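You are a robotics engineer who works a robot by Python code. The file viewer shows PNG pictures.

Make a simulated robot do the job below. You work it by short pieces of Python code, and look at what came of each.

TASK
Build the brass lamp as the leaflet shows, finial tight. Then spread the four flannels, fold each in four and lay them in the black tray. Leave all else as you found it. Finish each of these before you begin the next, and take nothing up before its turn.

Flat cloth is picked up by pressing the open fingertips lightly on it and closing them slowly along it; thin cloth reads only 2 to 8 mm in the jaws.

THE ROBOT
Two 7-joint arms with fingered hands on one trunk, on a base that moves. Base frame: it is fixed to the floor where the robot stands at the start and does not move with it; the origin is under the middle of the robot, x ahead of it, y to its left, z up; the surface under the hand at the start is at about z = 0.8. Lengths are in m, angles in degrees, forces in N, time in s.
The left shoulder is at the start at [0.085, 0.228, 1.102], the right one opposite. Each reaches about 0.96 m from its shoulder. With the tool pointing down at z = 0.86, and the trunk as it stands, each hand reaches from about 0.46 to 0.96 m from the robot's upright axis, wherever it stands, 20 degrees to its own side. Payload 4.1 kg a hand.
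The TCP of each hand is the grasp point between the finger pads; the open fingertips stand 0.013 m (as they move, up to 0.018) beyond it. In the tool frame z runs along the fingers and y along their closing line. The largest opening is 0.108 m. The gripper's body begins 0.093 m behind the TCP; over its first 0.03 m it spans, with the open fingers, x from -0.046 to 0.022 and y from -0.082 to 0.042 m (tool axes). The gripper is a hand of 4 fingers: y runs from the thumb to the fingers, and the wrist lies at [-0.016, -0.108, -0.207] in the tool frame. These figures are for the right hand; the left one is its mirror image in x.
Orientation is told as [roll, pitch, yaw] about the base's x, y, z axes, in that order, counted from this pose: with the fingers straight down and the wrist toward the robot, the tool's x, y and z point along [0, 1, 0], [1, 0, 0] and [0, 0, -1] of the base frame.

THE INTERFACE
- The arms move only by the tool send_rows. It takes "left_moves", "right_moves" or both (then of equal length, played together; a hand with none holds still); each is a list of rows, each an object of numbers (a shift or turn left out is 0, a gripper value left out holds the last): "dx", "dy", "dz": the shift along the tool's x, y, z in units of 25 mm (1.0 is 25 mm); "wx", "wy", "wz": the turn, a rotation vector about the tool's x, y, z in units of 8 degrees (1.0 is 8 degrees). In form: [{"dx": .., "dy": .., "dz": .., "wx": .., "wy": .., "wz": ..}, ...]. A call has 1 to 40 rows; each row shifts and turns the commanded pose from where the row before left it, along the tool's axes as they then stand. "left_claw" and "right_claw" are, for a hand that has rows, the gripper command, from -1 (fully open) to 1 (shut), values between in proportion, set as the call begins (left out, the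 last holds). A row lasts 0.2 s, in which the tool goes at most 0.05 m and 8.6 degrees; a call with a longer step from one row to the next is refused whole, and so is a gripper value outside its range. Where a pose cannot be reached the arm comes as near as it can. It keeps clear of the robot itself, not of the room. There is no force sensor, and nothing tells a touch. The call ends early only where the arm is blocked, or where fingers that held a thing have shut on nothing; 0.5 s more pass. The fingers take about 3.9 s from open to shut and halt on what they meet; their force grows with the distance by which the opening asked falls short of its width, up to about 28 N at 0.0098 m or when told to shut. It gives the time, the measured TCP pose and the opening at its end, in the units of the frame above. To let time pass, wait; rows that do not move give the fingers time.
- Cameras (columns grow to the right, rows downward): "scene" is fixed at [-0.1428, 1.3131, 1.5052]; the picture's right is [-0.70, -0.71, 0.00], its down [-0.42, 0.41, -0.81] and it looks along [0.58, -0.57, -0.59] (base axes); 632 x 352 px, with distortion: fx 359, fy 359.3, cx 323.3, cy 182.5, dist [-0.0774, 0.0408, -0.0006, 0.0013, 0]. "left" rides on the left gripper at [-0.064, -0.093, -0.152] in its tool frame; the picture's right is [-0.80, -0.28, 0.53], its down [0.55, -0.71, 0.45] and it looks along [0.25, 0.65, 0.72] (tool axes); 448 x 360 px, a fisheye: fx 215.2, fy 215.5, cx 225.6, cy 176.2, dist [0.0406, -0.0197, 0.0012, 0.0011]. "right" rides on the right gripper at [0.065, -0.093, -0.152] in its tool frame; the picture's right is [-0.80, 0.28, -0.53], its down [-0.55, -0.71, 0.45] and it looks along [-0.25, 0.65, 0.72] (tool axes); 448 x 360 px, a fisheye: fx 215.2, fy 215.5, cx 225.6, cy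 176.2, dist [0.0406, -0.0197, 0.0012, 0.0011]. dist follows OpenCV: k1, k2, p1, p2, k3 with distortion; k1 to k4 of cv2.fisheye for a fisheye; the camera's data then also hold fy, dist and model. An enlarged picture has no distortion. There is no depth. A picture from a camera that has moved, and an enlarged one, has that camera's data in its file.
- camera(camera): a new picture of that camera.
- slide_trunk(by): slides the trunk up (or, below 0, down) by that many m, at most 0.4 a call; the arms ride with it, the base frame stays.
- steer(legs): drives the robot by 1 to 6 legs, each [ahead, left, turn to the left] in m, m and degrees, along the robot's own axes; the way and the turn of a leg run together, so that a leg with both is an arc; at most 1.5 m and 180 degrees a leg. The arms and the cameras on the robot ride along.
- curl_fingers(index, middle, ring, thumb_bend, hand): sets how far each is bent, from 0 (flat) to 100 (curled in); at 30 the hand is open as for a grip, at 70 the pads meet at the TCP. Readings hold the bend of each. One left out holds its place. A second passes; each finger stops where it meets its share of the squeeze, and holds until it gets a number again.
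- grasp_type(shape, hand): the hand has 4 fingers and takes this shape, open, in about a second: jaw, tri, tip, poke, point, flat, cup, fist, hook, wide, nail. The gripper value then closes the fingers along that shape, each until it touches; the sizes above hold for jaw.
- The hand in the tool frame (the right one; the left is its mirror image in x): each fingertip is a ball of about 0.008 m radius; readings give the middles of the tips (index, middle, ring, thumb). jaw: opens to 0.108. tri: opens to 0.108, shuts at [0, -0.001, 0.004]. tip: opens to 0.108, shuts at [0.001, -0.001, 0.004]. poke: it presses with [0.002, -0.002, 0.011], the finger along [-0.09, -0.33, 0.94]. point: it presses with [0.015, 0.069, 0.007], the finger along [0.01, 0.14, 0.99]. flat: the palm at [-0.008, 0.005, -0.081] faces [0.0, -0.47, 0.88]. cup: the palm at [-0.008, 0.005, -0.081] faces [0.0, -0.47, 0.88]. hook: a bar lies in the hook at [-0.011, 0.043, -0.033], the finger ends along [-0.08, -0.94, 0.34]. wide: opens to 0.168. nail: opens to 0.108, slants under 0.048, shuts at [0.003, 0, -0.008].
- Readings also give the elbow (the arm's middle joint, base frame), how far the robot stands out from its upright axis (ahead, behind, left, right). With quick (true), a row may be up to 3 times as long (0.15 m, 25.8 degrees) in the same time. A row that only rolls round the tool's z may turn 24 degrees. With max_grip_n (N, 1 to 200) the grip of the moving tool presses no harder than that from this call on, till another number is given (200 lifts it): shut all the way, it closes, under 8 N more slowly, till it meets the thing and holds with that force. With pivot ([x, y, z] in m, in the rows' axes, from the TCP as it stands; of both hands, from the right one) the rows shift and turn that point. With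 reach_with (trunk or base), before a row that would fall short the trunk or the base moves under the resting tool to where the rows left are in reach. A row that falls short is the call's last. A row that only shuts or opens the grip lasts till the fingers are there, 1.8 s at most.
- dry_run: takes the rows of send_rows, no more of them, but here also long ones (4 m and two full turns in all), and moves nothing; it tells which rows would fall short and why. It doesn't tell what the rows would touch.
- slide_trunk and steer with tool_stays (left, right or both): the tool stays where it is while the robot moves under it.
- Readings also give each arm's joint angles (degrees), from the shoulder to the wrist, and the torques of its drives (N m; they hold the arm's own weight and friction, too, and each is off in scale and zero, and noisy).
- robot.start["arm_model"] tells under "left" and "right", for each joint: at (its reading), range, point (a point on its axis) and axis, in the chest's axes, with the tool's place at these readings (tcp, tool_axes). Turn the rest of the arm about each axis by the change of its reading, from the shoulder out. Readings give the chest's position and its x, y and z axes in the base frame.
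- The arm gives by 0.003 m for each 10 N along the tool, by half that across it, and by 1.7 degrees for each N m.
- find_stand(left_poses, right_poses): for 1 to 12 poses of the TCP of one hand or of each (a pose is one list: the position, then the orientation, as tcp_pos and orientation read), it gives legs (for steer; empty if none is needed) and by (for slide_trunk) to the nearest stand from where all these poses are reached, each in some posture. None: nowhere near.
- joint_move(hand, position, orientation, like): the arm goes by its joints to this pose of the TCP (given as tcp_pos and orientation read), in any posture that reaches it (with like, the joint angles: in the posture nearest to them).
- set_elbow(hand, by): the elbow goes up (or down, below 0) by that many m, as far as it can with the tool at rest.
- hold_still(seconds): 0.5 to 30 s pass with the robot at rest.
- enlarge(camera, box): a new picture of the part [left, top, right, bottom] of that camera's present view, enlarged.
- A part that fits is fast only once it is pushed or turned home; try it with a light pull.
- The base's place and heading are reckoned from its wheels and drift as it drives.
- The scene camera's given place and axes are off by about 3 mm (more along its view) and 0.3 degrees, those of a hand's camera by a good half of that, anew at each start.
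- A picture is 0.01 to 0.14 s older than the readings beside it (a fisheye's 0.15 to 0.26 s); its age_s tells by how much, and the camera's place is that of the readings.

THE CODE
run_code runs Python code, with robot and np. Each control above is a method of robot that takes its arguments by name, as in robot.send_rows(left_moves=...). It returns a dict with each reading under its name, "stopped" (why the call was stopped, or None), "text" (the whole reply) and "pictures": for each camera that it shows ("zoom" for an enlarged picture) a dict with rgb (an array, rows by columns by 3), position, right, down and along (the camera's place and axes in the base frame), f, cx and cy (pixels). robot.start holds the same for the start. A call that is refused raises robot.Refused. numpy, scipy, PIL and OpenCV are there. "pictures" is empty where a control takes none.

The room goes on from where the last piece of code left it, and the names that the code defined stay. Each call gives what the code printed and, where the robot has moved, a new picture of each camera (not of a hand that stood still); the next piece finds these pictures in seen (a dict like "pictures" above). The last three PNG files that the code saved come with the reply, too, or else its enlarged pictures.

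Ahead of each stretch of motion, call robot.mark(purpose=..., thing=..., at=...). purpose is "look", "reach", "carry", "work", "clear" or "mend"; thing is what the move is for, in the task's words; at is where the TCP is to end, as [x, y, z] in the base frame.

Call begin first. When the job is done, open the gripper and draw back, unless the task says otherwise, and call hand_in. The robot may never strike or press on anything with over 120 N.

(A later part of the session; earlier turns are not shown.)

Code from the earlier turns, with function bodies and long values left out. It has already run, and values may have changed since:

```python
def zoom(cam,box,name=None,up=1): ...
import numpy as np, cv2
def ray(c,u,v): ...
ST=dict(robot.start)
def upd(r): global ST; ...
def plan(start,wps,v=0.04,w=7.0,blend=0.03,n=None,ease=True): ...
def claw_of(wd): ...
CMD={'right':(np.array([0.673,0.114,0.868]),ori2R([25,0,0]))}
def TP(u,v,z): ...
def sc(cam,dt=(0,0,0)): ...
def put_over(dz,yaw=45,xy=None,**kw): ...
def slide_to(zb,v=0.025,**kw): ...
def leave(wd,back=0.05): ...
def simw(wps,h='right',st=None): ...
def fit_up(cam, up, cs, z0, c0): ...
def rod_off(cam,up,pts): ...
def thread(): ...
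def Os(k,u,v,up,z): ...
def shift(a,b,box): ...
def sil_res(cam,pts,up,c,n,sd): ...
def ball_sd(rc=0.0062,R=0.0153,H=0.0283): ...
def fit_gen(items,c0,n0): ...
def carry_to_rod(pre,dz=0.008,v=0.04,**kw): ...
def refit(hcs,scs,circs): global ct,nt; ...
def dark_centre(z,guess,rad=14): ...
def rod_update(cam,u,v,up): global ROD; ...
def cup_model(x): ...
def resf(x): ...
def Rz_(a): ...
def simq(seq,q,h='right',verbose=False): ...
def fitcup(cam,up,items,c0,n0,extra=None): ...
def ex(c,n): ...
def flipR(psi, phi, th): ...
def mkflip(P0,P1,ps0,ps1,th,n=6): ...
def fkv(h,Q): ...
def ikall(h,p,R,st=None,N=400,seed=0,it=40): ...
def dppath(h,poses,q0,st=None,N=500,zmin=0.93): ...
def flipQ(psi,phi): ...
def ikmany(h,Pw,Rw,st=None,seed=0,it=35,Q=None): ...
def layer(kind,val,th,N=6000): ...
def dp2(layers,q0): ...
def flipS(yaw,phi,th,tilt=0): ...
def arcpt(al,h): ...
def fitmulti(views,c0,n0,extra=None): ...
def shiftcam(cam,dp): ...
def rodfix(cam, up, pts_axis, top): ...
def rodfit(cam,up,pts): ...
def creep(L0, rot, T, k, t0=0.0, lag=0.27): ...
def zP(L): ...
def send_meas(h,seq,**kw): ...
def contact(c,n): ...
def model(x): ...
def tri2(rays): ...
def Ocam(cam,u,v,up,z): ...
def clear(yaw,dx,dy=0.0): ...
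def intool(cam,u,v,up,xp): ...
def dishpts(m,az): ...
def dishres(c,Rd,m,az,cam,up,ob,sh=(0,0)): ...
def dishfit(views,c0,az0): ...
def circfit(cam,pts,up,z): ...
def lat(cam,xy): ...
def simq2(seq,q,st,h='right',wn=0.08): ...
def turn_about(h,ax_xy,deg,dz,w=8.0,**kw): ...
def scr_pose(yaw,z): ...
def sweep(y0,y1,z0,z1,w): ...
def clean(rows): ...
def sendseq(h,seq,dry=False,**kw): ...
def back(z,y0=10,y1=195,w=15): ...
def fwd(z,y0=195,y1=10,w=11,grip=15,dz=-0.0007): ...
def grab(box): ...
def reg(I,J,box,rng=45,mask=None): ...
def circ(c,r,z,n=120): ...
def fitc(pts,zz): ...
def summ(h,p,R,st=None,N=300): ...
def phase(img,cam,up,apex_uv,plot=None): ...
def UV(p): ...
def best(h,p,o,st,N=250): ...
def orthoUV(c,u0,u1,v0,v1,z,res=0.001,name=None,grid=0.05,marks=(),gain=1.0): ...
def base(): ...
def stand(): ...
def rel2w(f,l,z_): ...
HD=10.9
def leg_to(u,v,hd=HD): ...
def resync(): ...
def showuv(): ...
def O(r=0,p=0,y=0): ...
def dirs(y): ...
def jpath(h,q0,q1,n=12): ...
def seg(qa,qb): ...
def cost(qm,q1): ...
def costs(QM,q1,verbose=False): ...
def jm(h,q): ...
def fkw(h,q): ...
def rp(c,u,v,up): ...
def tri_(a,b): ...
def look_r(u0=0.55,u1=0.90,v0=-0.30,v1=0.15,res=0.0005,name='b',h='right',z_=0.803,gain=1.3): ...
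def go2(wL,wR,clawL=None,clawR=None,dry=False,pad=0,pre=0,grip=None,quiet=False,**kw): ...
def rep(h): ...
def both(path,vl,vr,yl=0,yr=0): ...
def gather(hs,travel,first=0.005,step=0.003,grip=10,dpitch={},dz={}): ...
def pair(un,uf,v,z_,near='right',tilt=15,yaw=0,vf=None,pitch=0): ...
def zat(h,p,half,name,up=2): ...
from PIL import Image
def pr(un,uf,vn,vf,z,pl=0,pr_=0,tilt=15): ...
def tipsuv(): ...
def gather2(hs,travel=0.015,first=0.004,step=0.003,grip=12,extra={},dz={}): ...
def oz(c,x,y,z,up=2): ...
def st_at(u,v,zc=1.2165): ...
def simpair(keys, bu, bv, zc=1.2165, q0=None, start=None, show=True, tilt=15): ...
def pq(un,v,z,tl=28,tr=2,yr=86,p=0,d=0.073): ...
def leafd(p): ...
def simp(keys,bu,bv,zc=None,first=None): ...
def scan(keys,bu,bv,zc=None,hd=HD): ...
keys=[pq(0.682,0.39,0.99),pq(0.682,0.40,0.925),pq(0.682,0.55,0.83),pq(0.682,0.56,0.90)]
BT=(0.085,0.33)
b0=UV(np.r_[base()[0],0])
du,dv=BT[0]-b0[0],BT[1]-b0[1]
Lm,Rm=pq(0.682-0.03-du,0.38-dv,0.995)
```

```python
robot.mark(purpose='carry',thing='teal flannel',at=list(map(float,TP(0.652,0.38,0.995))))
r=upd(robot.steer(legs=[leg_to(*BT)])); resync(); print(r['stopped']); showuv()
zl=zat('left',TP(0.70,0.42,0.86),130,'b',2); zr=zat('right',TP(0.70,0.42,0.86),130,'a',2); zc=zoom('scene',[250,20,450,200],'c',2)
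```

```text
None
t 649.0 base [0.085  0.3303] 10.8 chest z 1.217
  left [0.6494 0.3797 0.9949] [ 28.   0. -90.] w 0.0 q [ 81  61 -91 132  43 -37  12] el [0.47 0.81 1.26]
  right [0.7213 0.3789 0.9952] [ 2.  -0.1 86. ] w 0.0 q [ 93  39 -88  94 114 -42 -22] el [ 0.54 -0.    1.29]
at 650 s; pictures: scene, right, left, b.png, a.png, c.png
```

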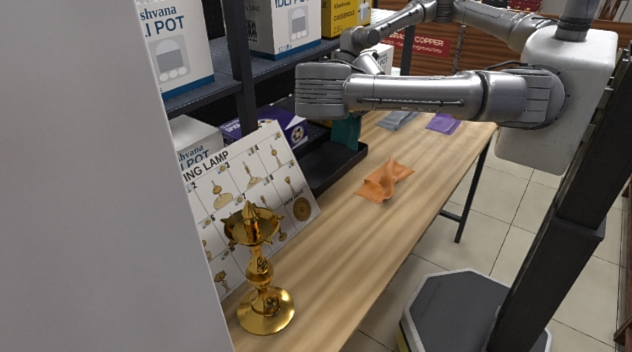

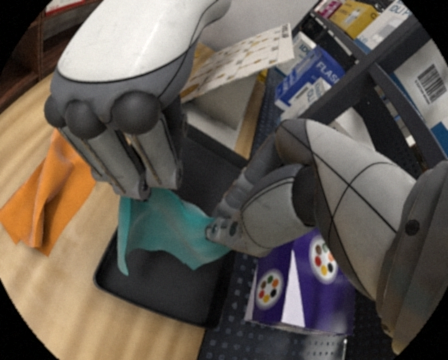

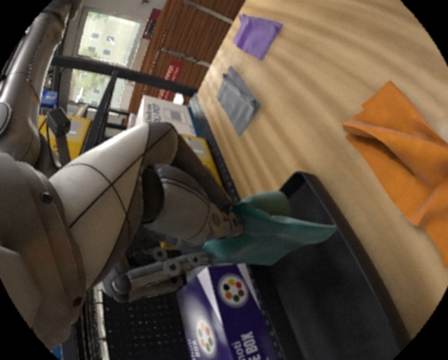

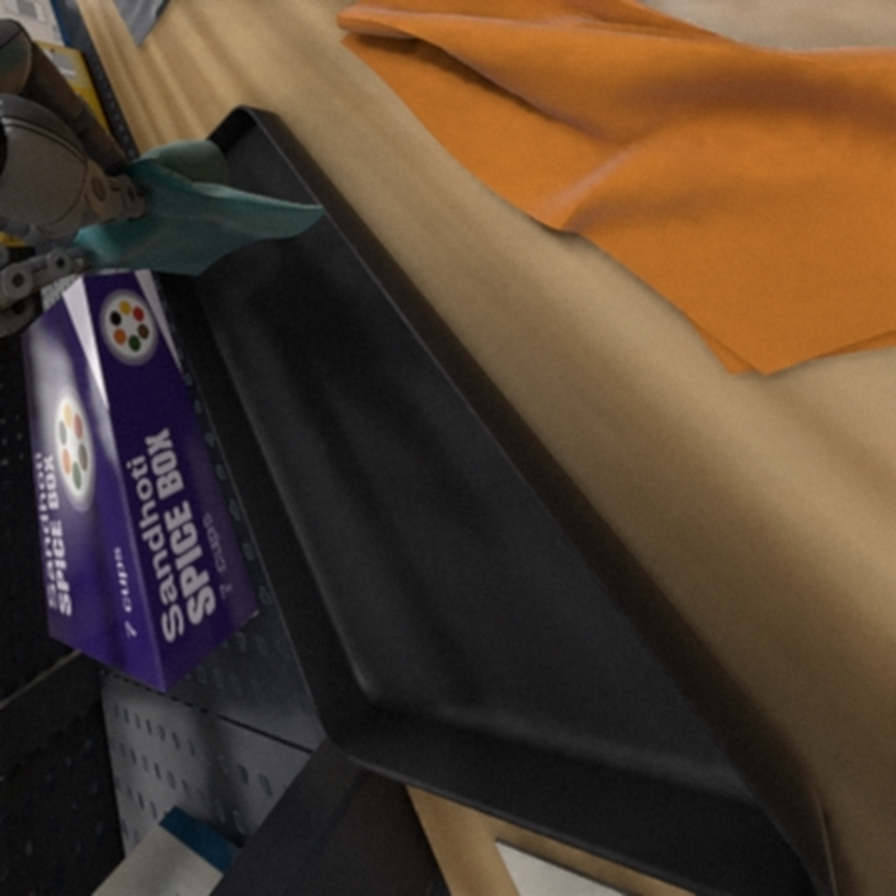

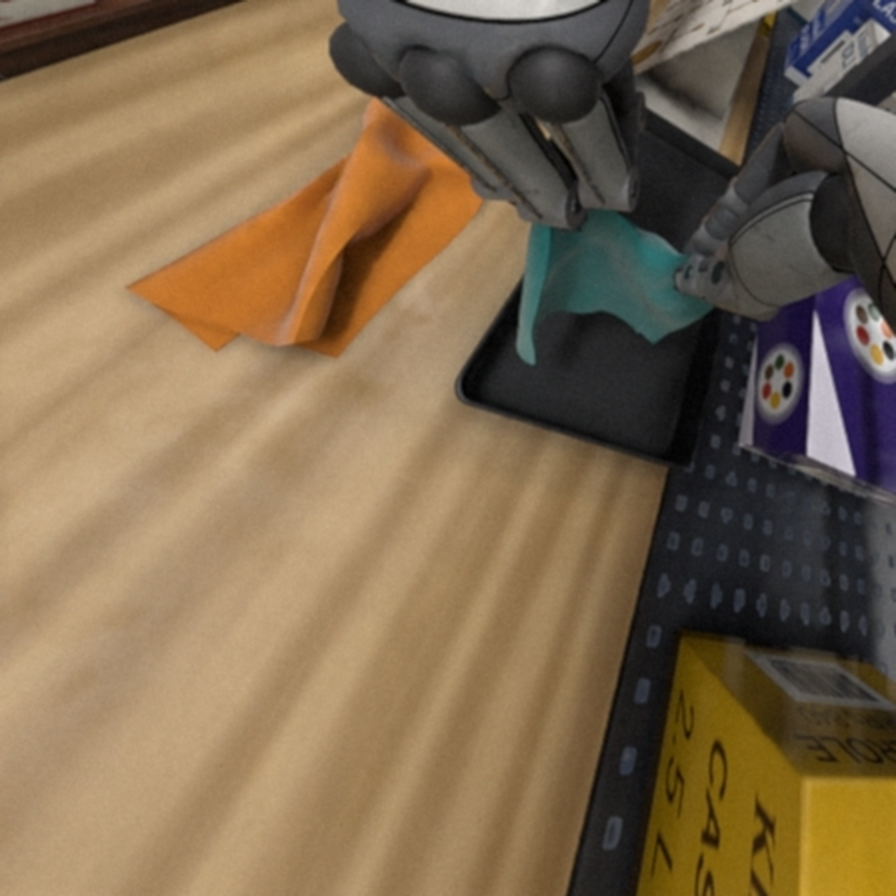

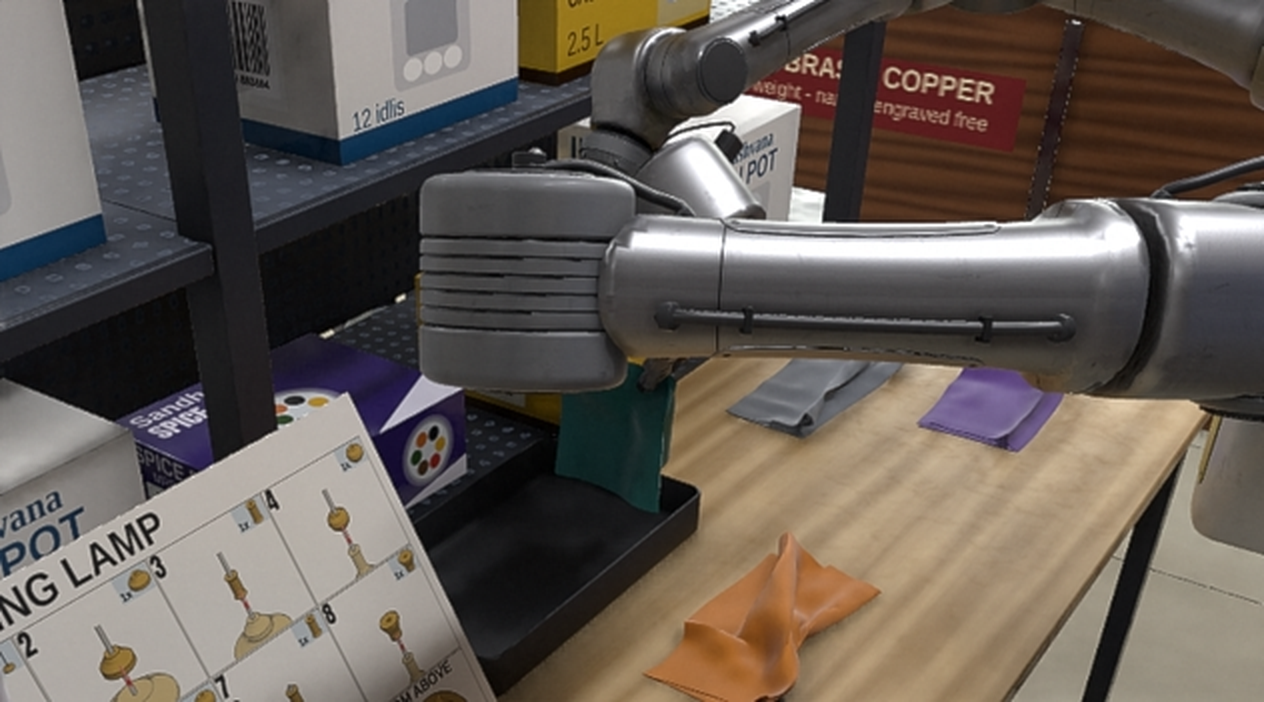

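```python
s=sc(zc,dt=tuple(TP(0.005,0.004,0.004)))
print('near-right rim corner',tri_(rp(zl,243,107,2),rp(zr,459,392,2)))
for z in (0.84,0.845):
    print(z,'L: near rim',oz(zl,330,217,z),oz(zl,700,718,z),'far rim',oz(zl,215,440,z),oz(zl,322,725,z),'left rim',oz(zl,400,782,z),oz(zl,700,878,z))
    print(z,'R: near rim',oz(zr,490,328,z),'right rim',oz(zr,500,415,z),oz(zr,660,460,z),'far',oz(zr,700,420,z),'left',oz(zr,700,146,z))
print('+v near',tri_(rp(zl,322,208,2),rp(s,657,511,2)),'+v far',tri_(rp(zl,197,274,2),rp(s,556,473,2)))
print('-v near',oz(zr,533,363,0.88),'-v far',oz(zr,653,343,0.88))
print('shelf edge check', tri_(rp(s,255,228,2),ray(seen['right'],357,66)))
```

```text
near-right rim corner (array([0.6421, 0.294 , 0.8402]), np.float64(0.1))
0.84 L: near rim [0.6393 0.4033 0.84  ] [0.6413 0.5922 0.84  ] far rim [0.832  0.4899 0.84  ] [0.8287 0.6183 0.84  ] left rim [0.7873 0.6286 0.84  ] [0.6745 0.626  0.84  ]
0.84 R: near rim [0.6368 0.3351 0.84  ] right rim [0.673  0.2886 0.84  ] [0.7993 0.2902 0.84  ] far [0.8278 0.3242 0.84  ] left [0.7431 0.6288 0.84  ]
0.845 L: near rim [0.637  0.4046 0.845 ] [0.639  0.5899 0.845 ] far rim [0.826  0.4895 0.845 ] [0.8227 0.6155 0.845 ] left rim [0.7822 0.6256 0.845 ] [0.6715 0.623  0.845 ]
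0.845 R: near rim [0.6371 0.3343 0.845 ] right rim [0.6728 0.2886 0.845 ] [0.797  0.2902 0.845 ] far [0.825  0.3237 0.845 ] left [0.7417 0.6234 0.845 ]
+v near (array([0.6166, 0.4128, 0.8959]), np.float64(2.3)) +v far (array([0.7379, 0.3945, 0.8834]), np.float64(3.9))
-v near [0.674 0.319 0.88 ] -v far [0.7501 0.3581 0.88  ]
shelf edge check (array([0.8301, 0.6484, 1.1545]), np.float64(17.8))
at 650 s; pictures: none, as the robot has not moved
```

```python
def run_keys(keys,**kw):
    return go2([k[0] for k in keys],[k[1] for k in keys],**kw)
keys=[pq(0.684,0.372,0.975,yr=84),pq(0.685,0.378,0.925,yr=84),pq(0.686,0.435,0.905,yr=84),pq(0.688,0.475,0.884,yr=84)]
full=keys+[pq(0.694,0.55,0.832,tl=22,tr=6,yr=88)]
if run_keys(full,dry=True,v=0.015,blend=0.015):
    robot.mark(purpose='carry',thing='teal flannel',at=list(map(float,TP(0.694,0.55,0.832))))
    run_keys(keys,v=0.015,blend=0.015)
    zl=zat('left',TP(0.72,0.44,0.83),100,'b',1.5); zr=zat('right',TP(0.72,0.44,0.83),100,'a',1.5); zc=zoom('scene',[280,115,390,205],'c',1.5)
```

```text
21 rows: right hand would fall short: row 20, 21 (row 20: the arm is stretched; short by 0.007 m and 0.0 degrees; the last pose is in reach with the trunk moved by -0.1 m; with reach_with the robot looks for a place from which the rows are in reach)
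at 650 s; pictures: scene
```

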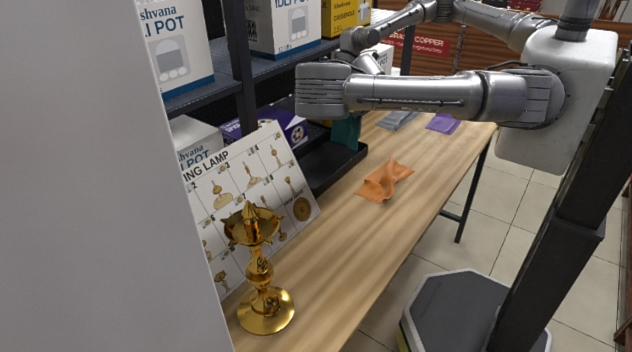

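```python
full=keys+[pq(0.686,0.55,0.832,tl=27,tr=1,yr=84),pq(0.686,0.565,0.84,tl=27,tr=1,yr=84)]
if run_keys(full,dry=True,v=0.015,blend=0.015):
    robot.mark(purpose='carry',thing='teal flannel',at=list(map(float,TP(0.686,0.55,0.832))))
    run_keys(keys,v=0.015,blend=0.015)
    zl=zat('left',TP(0.72,0.44,0.83),100,'b',1.5); zr=zat('right',TP(0.72,0.44,0.83),100,'a',1.5); zc=zoom('scene',[280,115,390,205],'c',1.5)
```

```text
22 rows: every row is in reach
t 653.2 left [0.688  0.4754 0.8834] [ 28.   0. -90.] err [ 0.   0.4 -0.6] w 0.0 tq [17.73, 9.8, 9.86, 2.53] el [0.43 0.85 1.21]
     tip y [0.0089, -0.0035, -0.0038, -0.0072] z [0.8785 0.9424 0.9584 0.8787]
t 653.2 right [0.7612 0.4749 0.8833] [ 2.   0.1 84. ] err [ 0.2 -0.1 -0.7] w 0.0 tq [25.69, 6.1, 8.74, -1.74] el [0.56 0.11 1.2 ]
     tip y [0.0056, -0.0029, -0.0038, -0.0101] z [0.8779 0.9458 0.9531 0.8793]
at 653 s; pictures: scene, right, left, b.png, a.png, c.png
```

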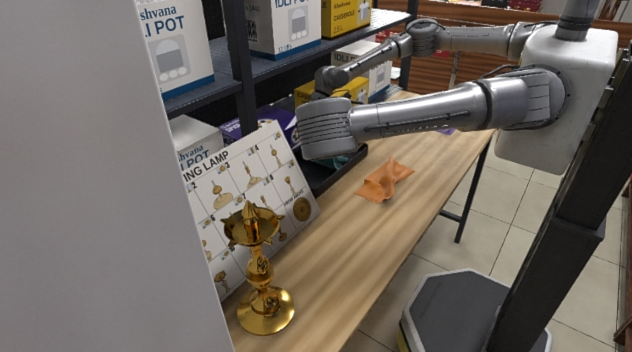

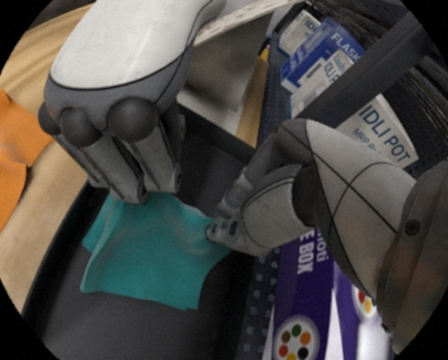

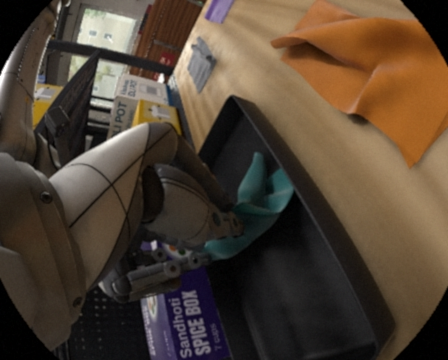

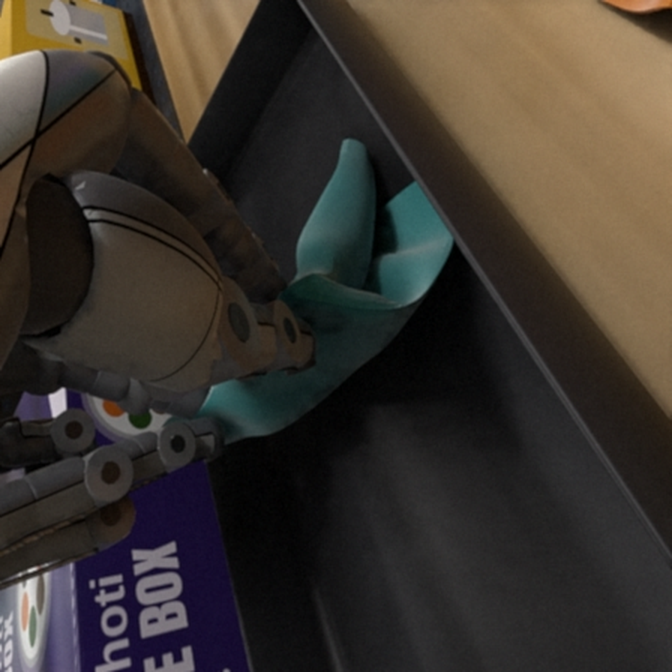

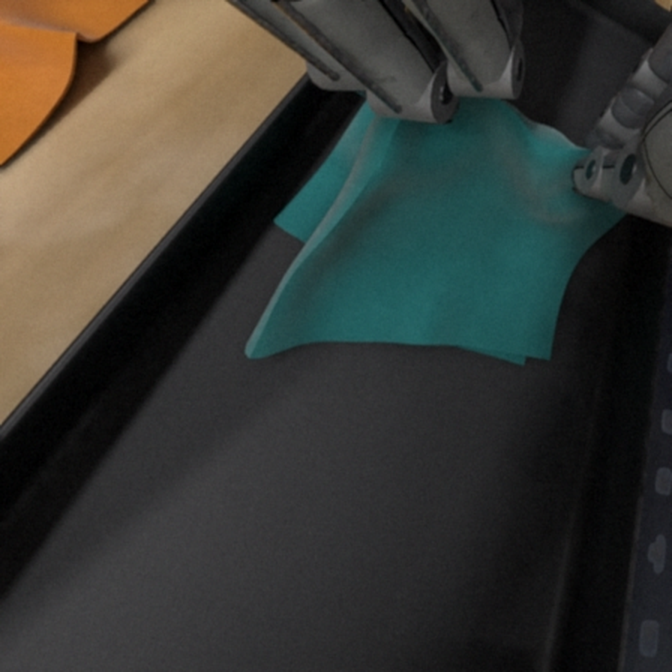

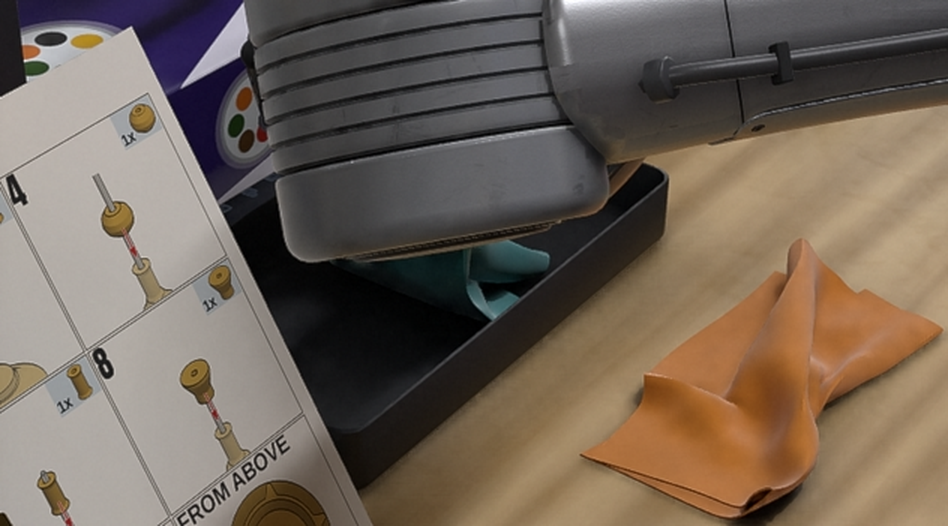

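```python
run_keys([pq(0.687,0.515,0.856,tl=27,tr=1,yr=84),pq(0.686,0.552,0.831,tl=27,tr=1,yr=84)],v=0.015,blend=0.015)
zl=zat('left',TP(0.72,0.50,0.81),100,'b',1.5); zr=zat('right',TP(0.72,0.50,0.81),110,'a',1.5)
```

```text
t 656.0 left [0.6863 0.5524 0.8313] [ 27.2   0.1 -89.9] err [0.3 0.4 0.3] w 0.0 tq [17.64, 10.29, 8.66, 2.26] el [0.4  0.87 1.21]
     tip y [0.0089, -0.0035, -0.0038, -0.0072] z [0.8263 0.8906 0.9064 0.8266]
t 656.0 right [0.7597 0.5529 0.8307] [ 1.2  0.1 84.1] err [ 0.7  0.9 -0.3] w 0.0 tq [24.45, 4.47, 7.11, -1.94] el [0.53 0.21 1.15]
     tip y [0.0056, -0.0029, -0.0038, -0.0101] z [0.8253 0.8933 0.9009 0.8267]
at 656 s; pictures: scene, right, left, b.png, a.png
```

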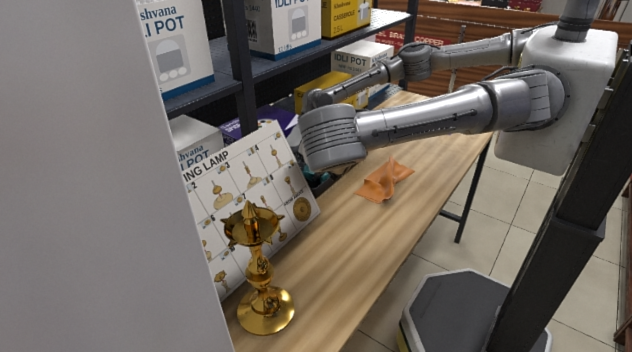

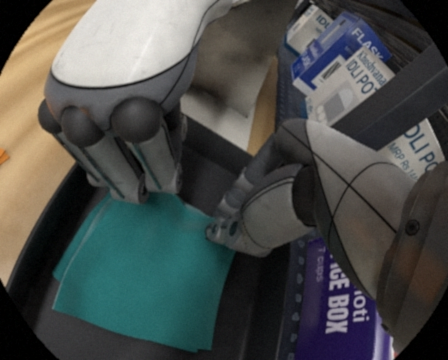

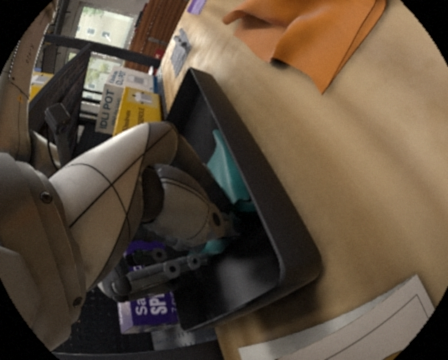

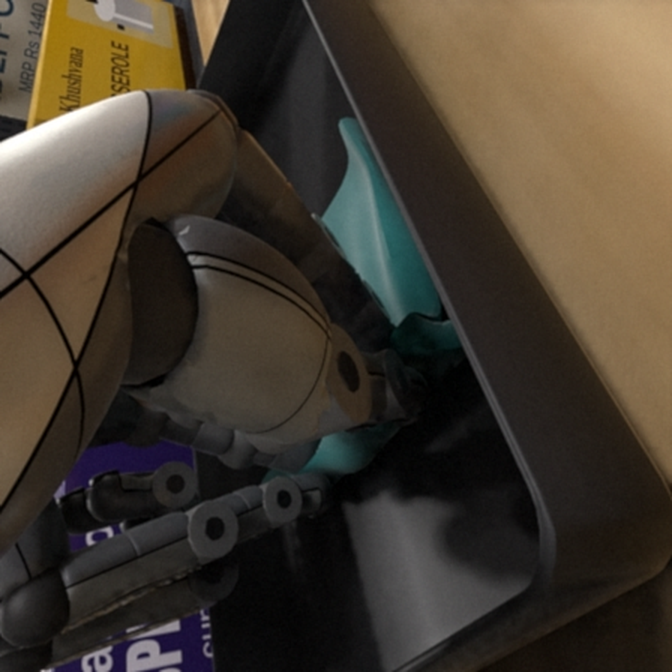

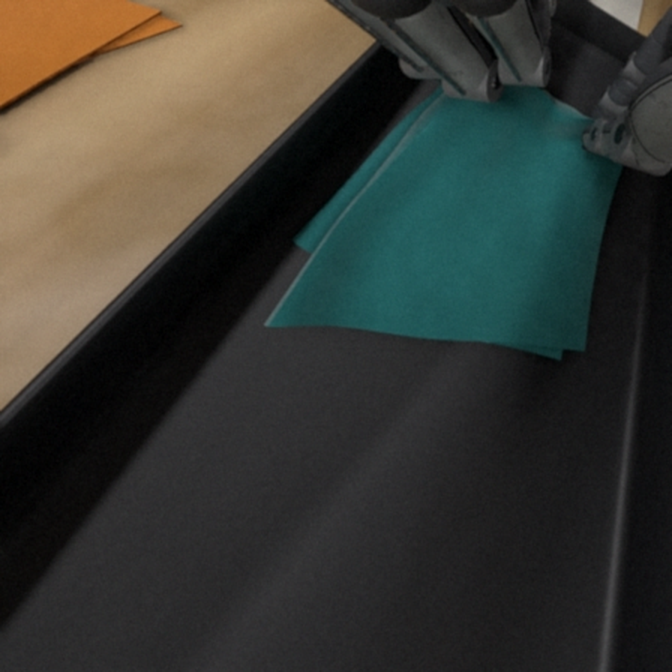

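```python
robot.mark(purpose='clear',thing='teal flannel',at=list(map(float,TP(0.68,0.55,0.90))))
c=claw_of(0.034)
run_keys([pq(0.686,0.565,0.832,tl=27,tr=1,yr=84)],v=0.003,clawL=c,clawR=c,pad=1,quiet=True)
run_keys([pq(0.686,0.566,0.87,tl=27,tr=1,yr=84),pq(0.68,0.545,0.905,tl=27,tr=1,yr=84)],v=0.018,blend=0.015)
zr=zat('right',TP(0.72,0.50,0.81),100,'a',1.5); zl=zat('left',TP(0.72,0.50,0.81),90,'b',1.5)
look_r(0.62,0.85,0.36,0.65,name='c',z_=0.81)
```

```text
t 660.6 left [0.6801 0.5454 0.9048] [ 27.2   0.1 -89.9] err [ 0.1  0.4 -0.2] w 0.0322 tq [17.38, 8.01, 8.88, 0.93] el [0.4  0.87 1.27]
     tip y [0.0249, -0.0035, -0.0083, -0.0253] z [0.8996 0.9552 0.9704 0.903 ]
t 660.6 right [0.7528 0.5458 0.9047] [ 1.3  0.1 84.1] err [-0.2  0.8 -0.3] w 0.036 tq [24.49, 6.07, 8.81, -2.21] el [0.55 0.18 1.21]
     tip y [0.0242, -0.005, -0.0079, -0.0251] z [0.9001 0.9551 0.9627 0.9018]
at 661 s; pictures: scene, right, left, a.png, b.png, c.png
```

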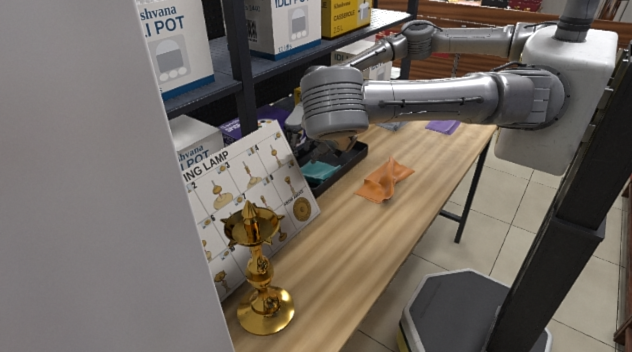

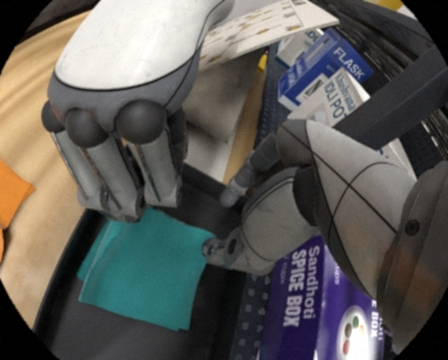

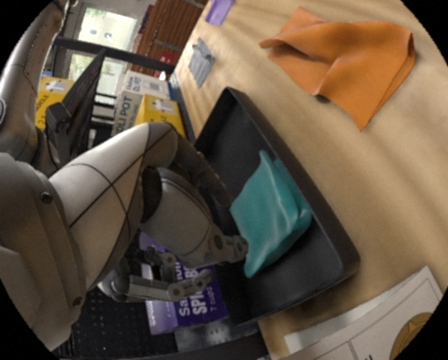

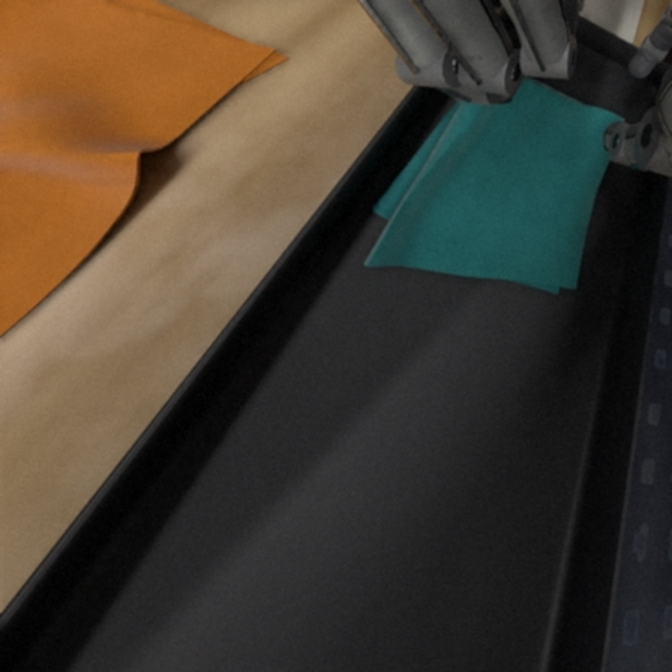

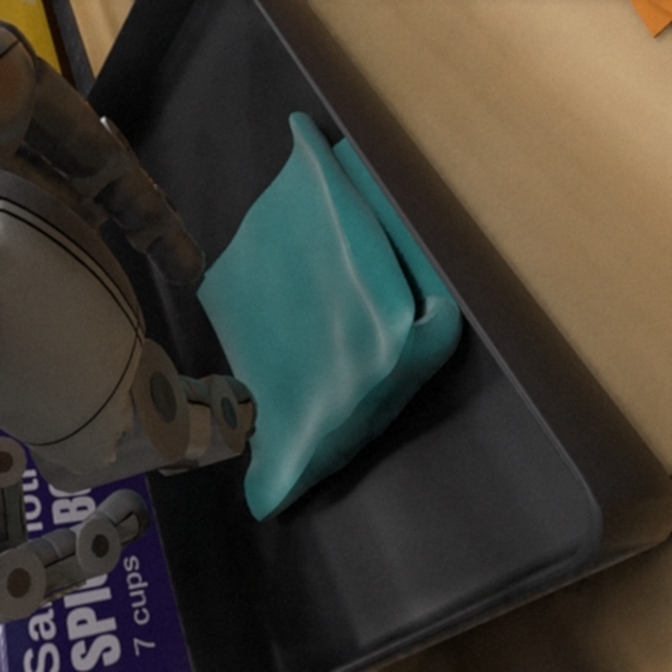

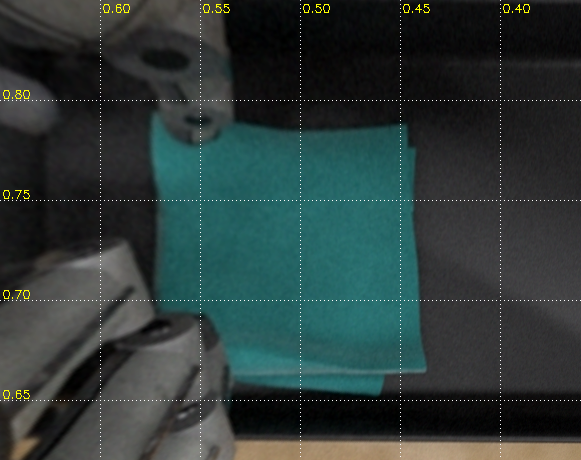

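```python
zl=zat('left',TP(0.505,0.41,0.81),85,'a',2); zc=zat('scene',TP(0.505,0.41,0.81),45,'c',2)
look_r(0.41,0.63,0.25,0.57,name='b',h='left',z_=0.805,res=0.0004,gain=1.1)
```

```text
at 661 s; pictures: a.png, c.png, b.png
```

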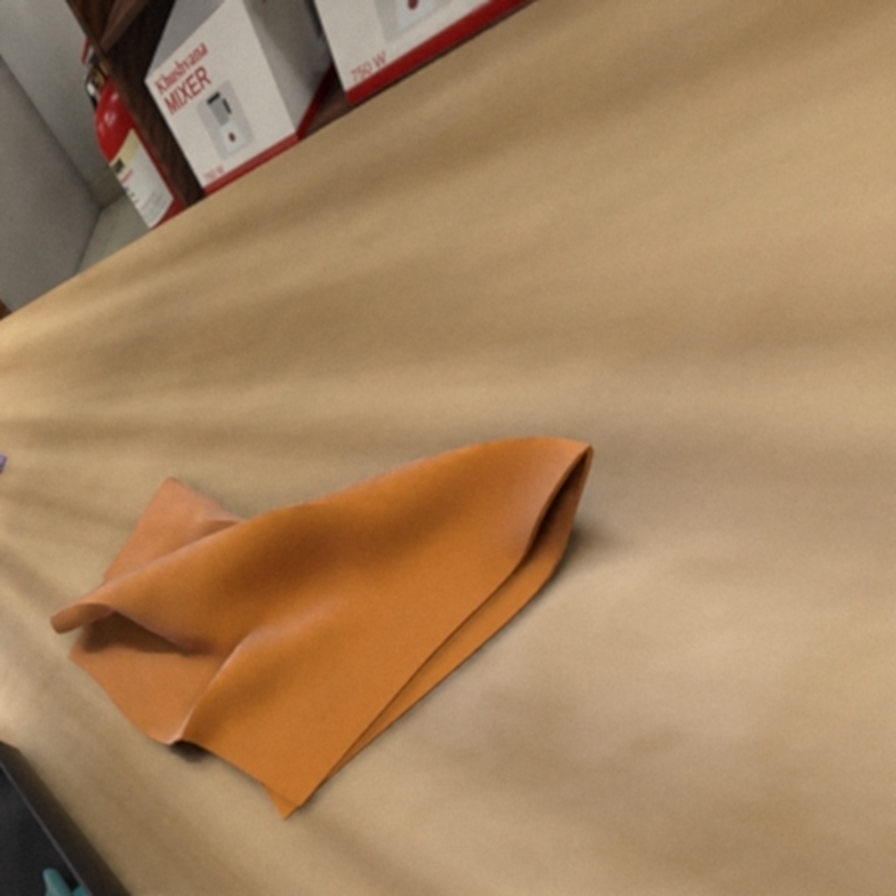

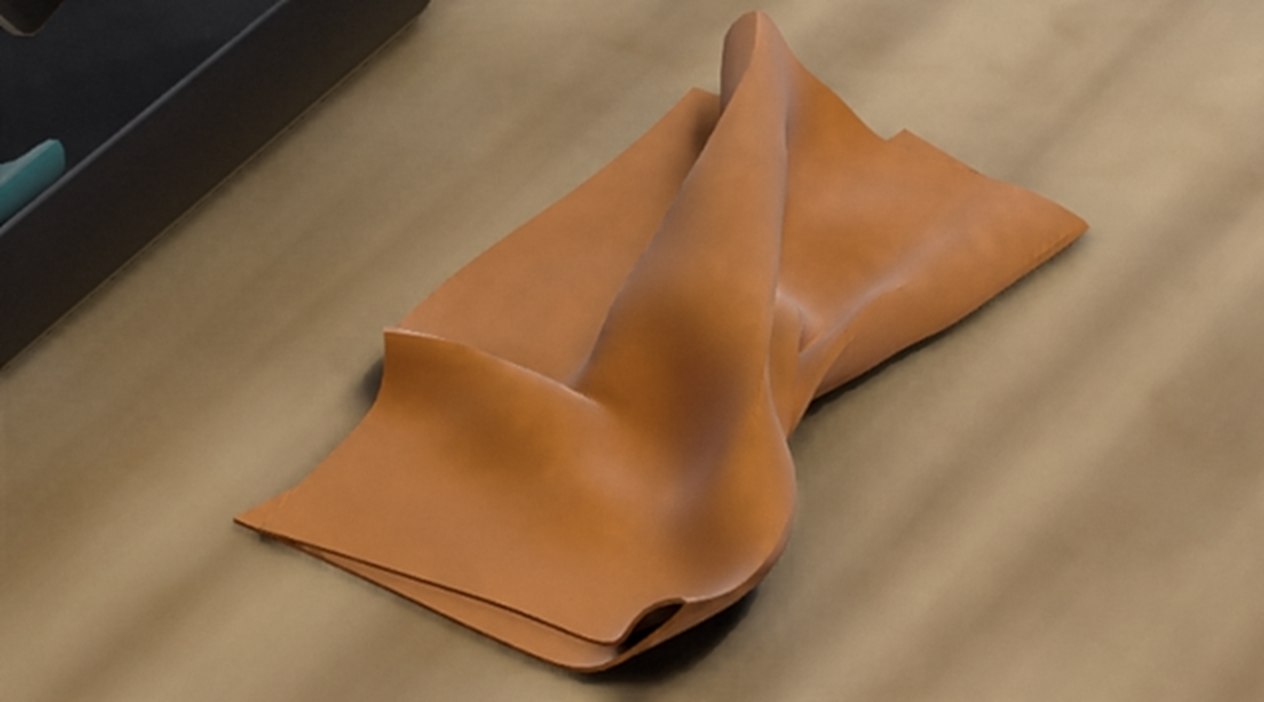

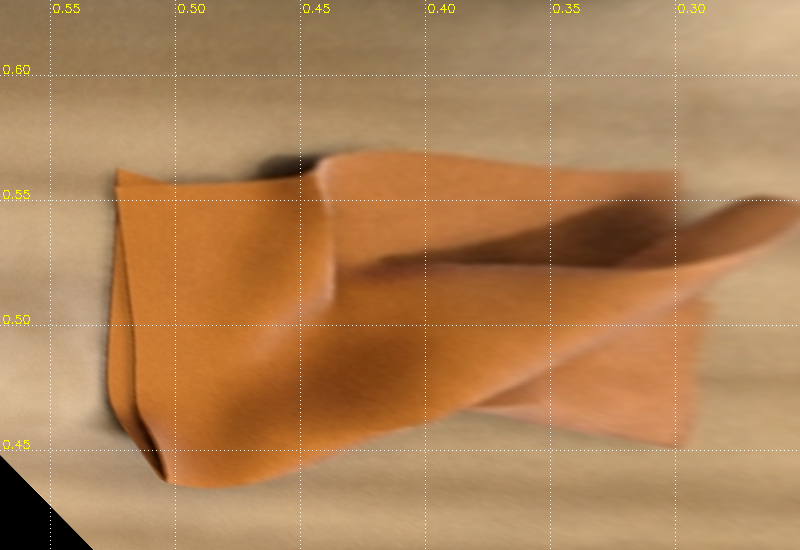

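```python
s=sc(zc,dt=tuple(TP(0.005,0.004,0.004)))
print('left apex',tri_(rp(zl,590,446,2),rp(s,683,600,2)))
print('left corner',tri_(rp(zl,286,818,2),rp(s,235,520,2)))
print('right far corner',tri_(rp(zl,70,657,2),rp(s,697,88,2)))
print('right lip',tri_(rp(zl,170,478,2),rp(s,1088,228,2)))
print('right apex',tri_(rp(zl,54,620,2),rp(s,745,14,2)))
print('transv ridge',tri_(rp(zl,178,742,2),rp(s,386,330,2)))
def P2(l,r): return ((TP(*l[:3]),O(*l[3:])),(TP(*r[:3]),O(*r[3:])))
def simseq(stages):
    # stages: list of (bu,bv,[pairs]); arms ride with the base between stages
    cur={h:CMD[h] for h in ('left','right')}; q={h:np.array(ST[h+'_joint angles'],float) for h in cur}; b=UV(np.r_[base()[0],0])[:2]; zc_=stand()[3]
    for bu,bv,keys in stages:
        sh=TP(bu-b[0],bv-b[1],0); b=np.array([bu,bv]); st=st_at(bu,bv,zc_); print('base',bu,bv)
        for k,h in enumerate(('left','right')):
            cur[h]=(cur[h][0]+sh,cur[h][1])
            for kk in keys:
                seq=plan(cur[h],[kk[k]],v=0.02,w=5); out=simq2(seq,q[h],st,h); q[h]=out[-1][0]; cur[h]=seq[-1]
                print('  ',h,np.round(UV(kk[k][0]),3),'e %.3f'%max(np.linalg.norm(o[1]) for o in out),'m',round(min(o[2] for o in out)),'q',np.round(q[h]),'el',np.round(UV(out[-1][3]),2),'wr',np.round(UV(out[-1][4]),2))
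simseq([(0.085,0.33,[P2((0.66,0.52,0.93,15,0,-70),(0.73,0.42,0.93,2,0,65)),P2((0.62,0.47,0.93,-8,0,0),(0.68,0.26,0.93,8,0,0))]),
 (-0.07,0.38,[P2((0.455,0.497,0.82,-8,0,0),(0.52,0.315,0.81,8,0,0)),P2((0.54,0.50,0.95,-8,0,0),(0.54,0.295,0.95,8,0,0)),P2((0.44,0.50,0.825,-8,-20,0),(0.44,0.295,0.825,8,-20,0))])])
```

```text
left apex (array([0.449 , 0.5161, 0.8297]), np.float64(3.6))
left corner (array([0.5605, 0.5242, 0.8091]), np.float64(2.1))
right far corner (array([0.5612, 0.2894, 0.8035]), np.float64(5.6))
right lip (array([0.4491, 0.2881, 0.8032]), np.float64(4.8))
right apex (array([0.548 , 0.293 , 0.8331]), np.float64(5.7))
transv ridge (array([0.5609, 0.458 , 0.8236]), np.float64(4.0))
base 0.085 0.33
   left [0.66 0.52 0.93] e 0.000 m 16 q [ 69.  74. -89. 128.  52. -32.  13.] el [0.4  0.88 1.24] wr [0.59 0.61 1.13]
   left [0.62 0.47 0.93] e 0.000 m 6 q [ 49.  58. -68. 138.  28. -81.  93.] el [0.42 0.84 1.11] wr [0.51 0.51 1.13]
   right [0.73 0.42 0.93] e 0.000 m 34 q [ 83.  33. -88.  96.  75. -39.  22.] el [0.56 0.01 1.21] wr [0.71 0.31 1.14]
   right [0.68 0.26 0.93] e 0.000 m 19 q [ 61.  47. -74. 125.  32. -81.  96.] el [ 0.48 -0.11  1.12] wr [0.57 0.22 1.13]
base -0.07 0.38
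   left [0.455 0.497 0.82 ] e 0.000 m 6 q [ 39.  50. -74. 128.  12. -77.  93.] el [0.24 0.86 1.03] wr [0.35 0.54 1.02]
   left [0.54 0.5  0.95] e 0.000 m 16 q [ 56.  53. -66. 126.  36. -79.  87.] el [0.3  0.86 1.12] wr [0.43 0.54 1.15]
   left [0.44  0.5   0.825] e 0.000 m 13 q [ 25.  47. -74. 127. -22. -75.  94.] el [0.17 0.87 0.97] wr [0.27 0.54 0.98]
   right [0.52  0.315 0.81 ] e 0.000 m 19 q [ 49.  41. -78. 114.  17. -73.  95.] el [ 0.3  -0.05  1.04] wr [0.41 0.27 1.01]
   right [0.54  0.295 0.95 ] e 0.000 m 20 q [ 60.  49. -70. 124.  35. -81.  91.] el [ 0.32 -0.07  1.12] wr [0.43 0.25 1.15]
   right [0.44  0.295 0.825] e 0.000 m 15 q [ 30.  42. -79. 126. -21. -80.  96.] el [ 0.2  -0.08  0.96] wr [0.27 0.25 0.98]
at 661 s; pictures: none, as the robot has not moved
```

```python
robot.mark(purpose='mend',thing='orange flannel',at=list(map(float,TP(0.52,0.32,0.87))))
r=upd(robot.steer(legs=[leg_to(-0.08,0.365)])); resync(); print(r['stopped']); showuv()
keys=[P2((0.50,0.57,0.915,15,0,-65),(0.57,0.45,0.915,4,0,62)),P2((0.46,0.525,0.90,-8,0,0),(0.52,0.315,0.875,8,0,0))]
if run_keys(keys,dry=True,v=0.035,w=8):
    run_keys(keys,v=0.035,w=8,clawR=claw_of(0.05))
    tipsuv()
    zr=zat('right',TP(0.515,0.32,0.815),90,'a',2); zl=zat('left',TP(0.47,0.49,0.815),90,'b',2)
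```

```text
None
t 662.7 base [-0.0851  0.3673] 11.1 chest z 1.2168
  left [0.5117 0.5827 0.9047] [ 27.    0.  -89.6] w 0.0322 q [  80   74 -109  122   48  -11   -7] el [0.23 0.91 1.27]
  right [0.5856 0.5833 0.9045] [ 1.2  0.1 84.3] w 0.036 q [ 89   9 -87  60 110 -42 -25] el [0.38 0.21 1.21]
13 rows: every row is in reach
t 666.3 left [0.4594 0.5244 0.9   ] [-7.8  0.2 -0.1] err [-0.6 -0.6 -0. ] w 0.0322 tq [15.98, 10.11, 9.1, 4.39] el [0.24 0.89 1.12]
     tip y [0.0249, -0.0035, -0.0083, -0.0253] z [0.8944 0.9495 0.9558 0.8965]
t 666.3 right [0.5197 0.3149 0.8745] [ 8.  -0.1  0. ] err [-0.3 -0.1 -0.5] w 0.0495 tq [20.53, 5.54, 9.62, 0.64] el [ 0.34 -0.05  1.17]
     tip y [0.0328, -0.005, -0.0079, -0.0337] z [0.8713 0.9234 0.9288 0.8712]
left index [0.4843 0.5233 0.8944] thumb [0.4341 0.5263 0.8965]
right index [0.5525 0.3155 0.8713] thumb [0.486  0.3127 0.8712]
at 666 s; pictures: scene, right, left, a.png, b.png
```

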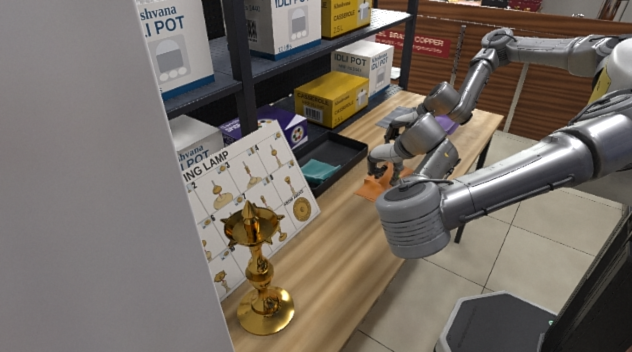

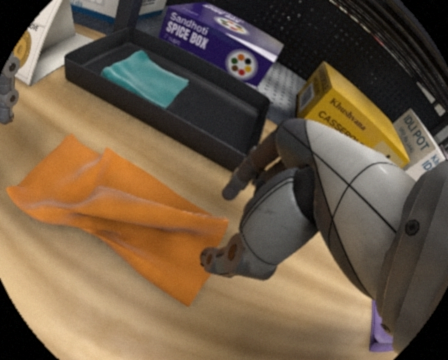

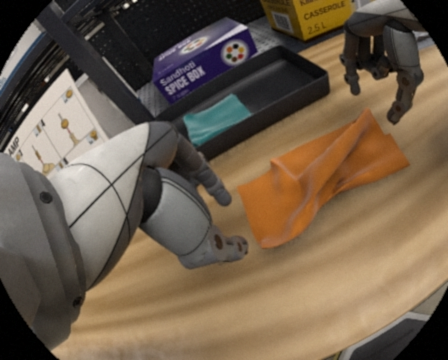

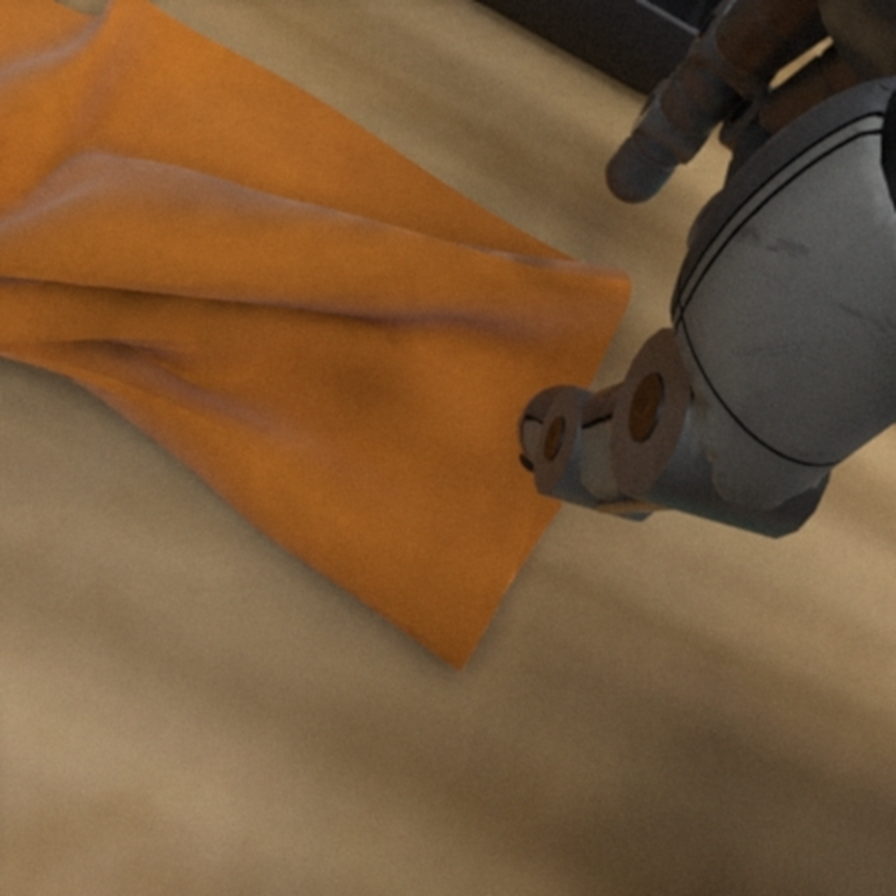

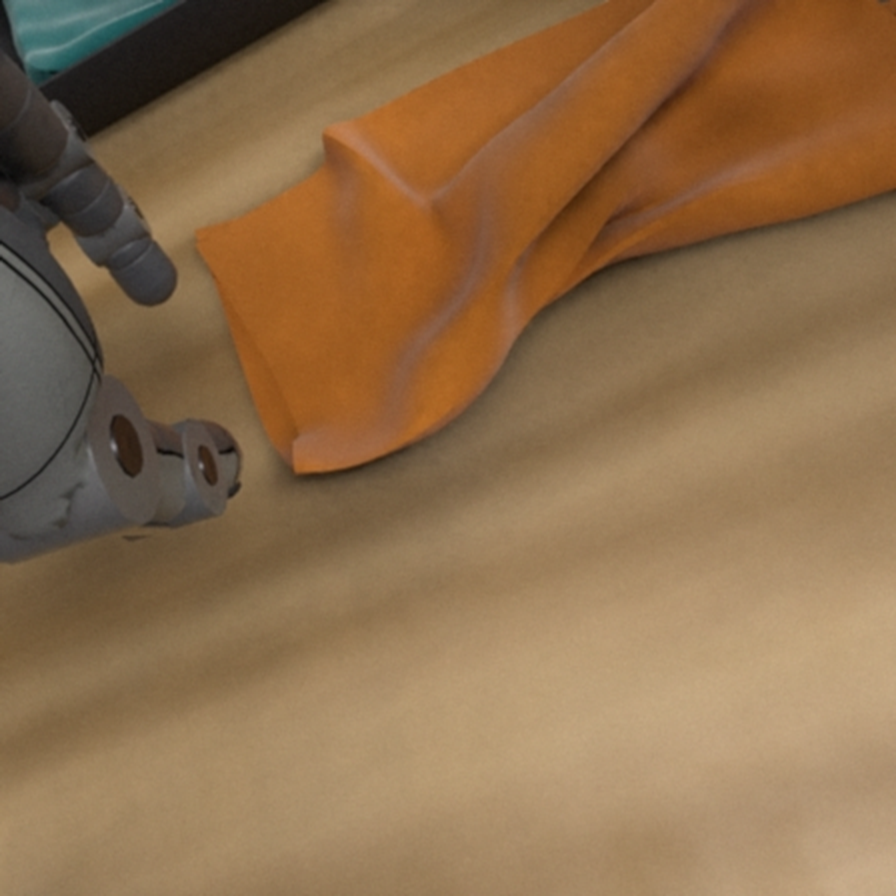

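```python
look_r(0.42,0.60,0.26,0.56,name='a',h='right',z_=0.803,res=0.0004,gain=1.1)
look_r(0.42,0.60,0.26,0.56,name='b',h='left',z_=0.803,res=0.0004,gain=1.1)
zl2=zat('left',TP(0.51,0.33,0.815),45,'c',2)
```

```text
at 666 s; pictures: a.png, b.png, c.png
```

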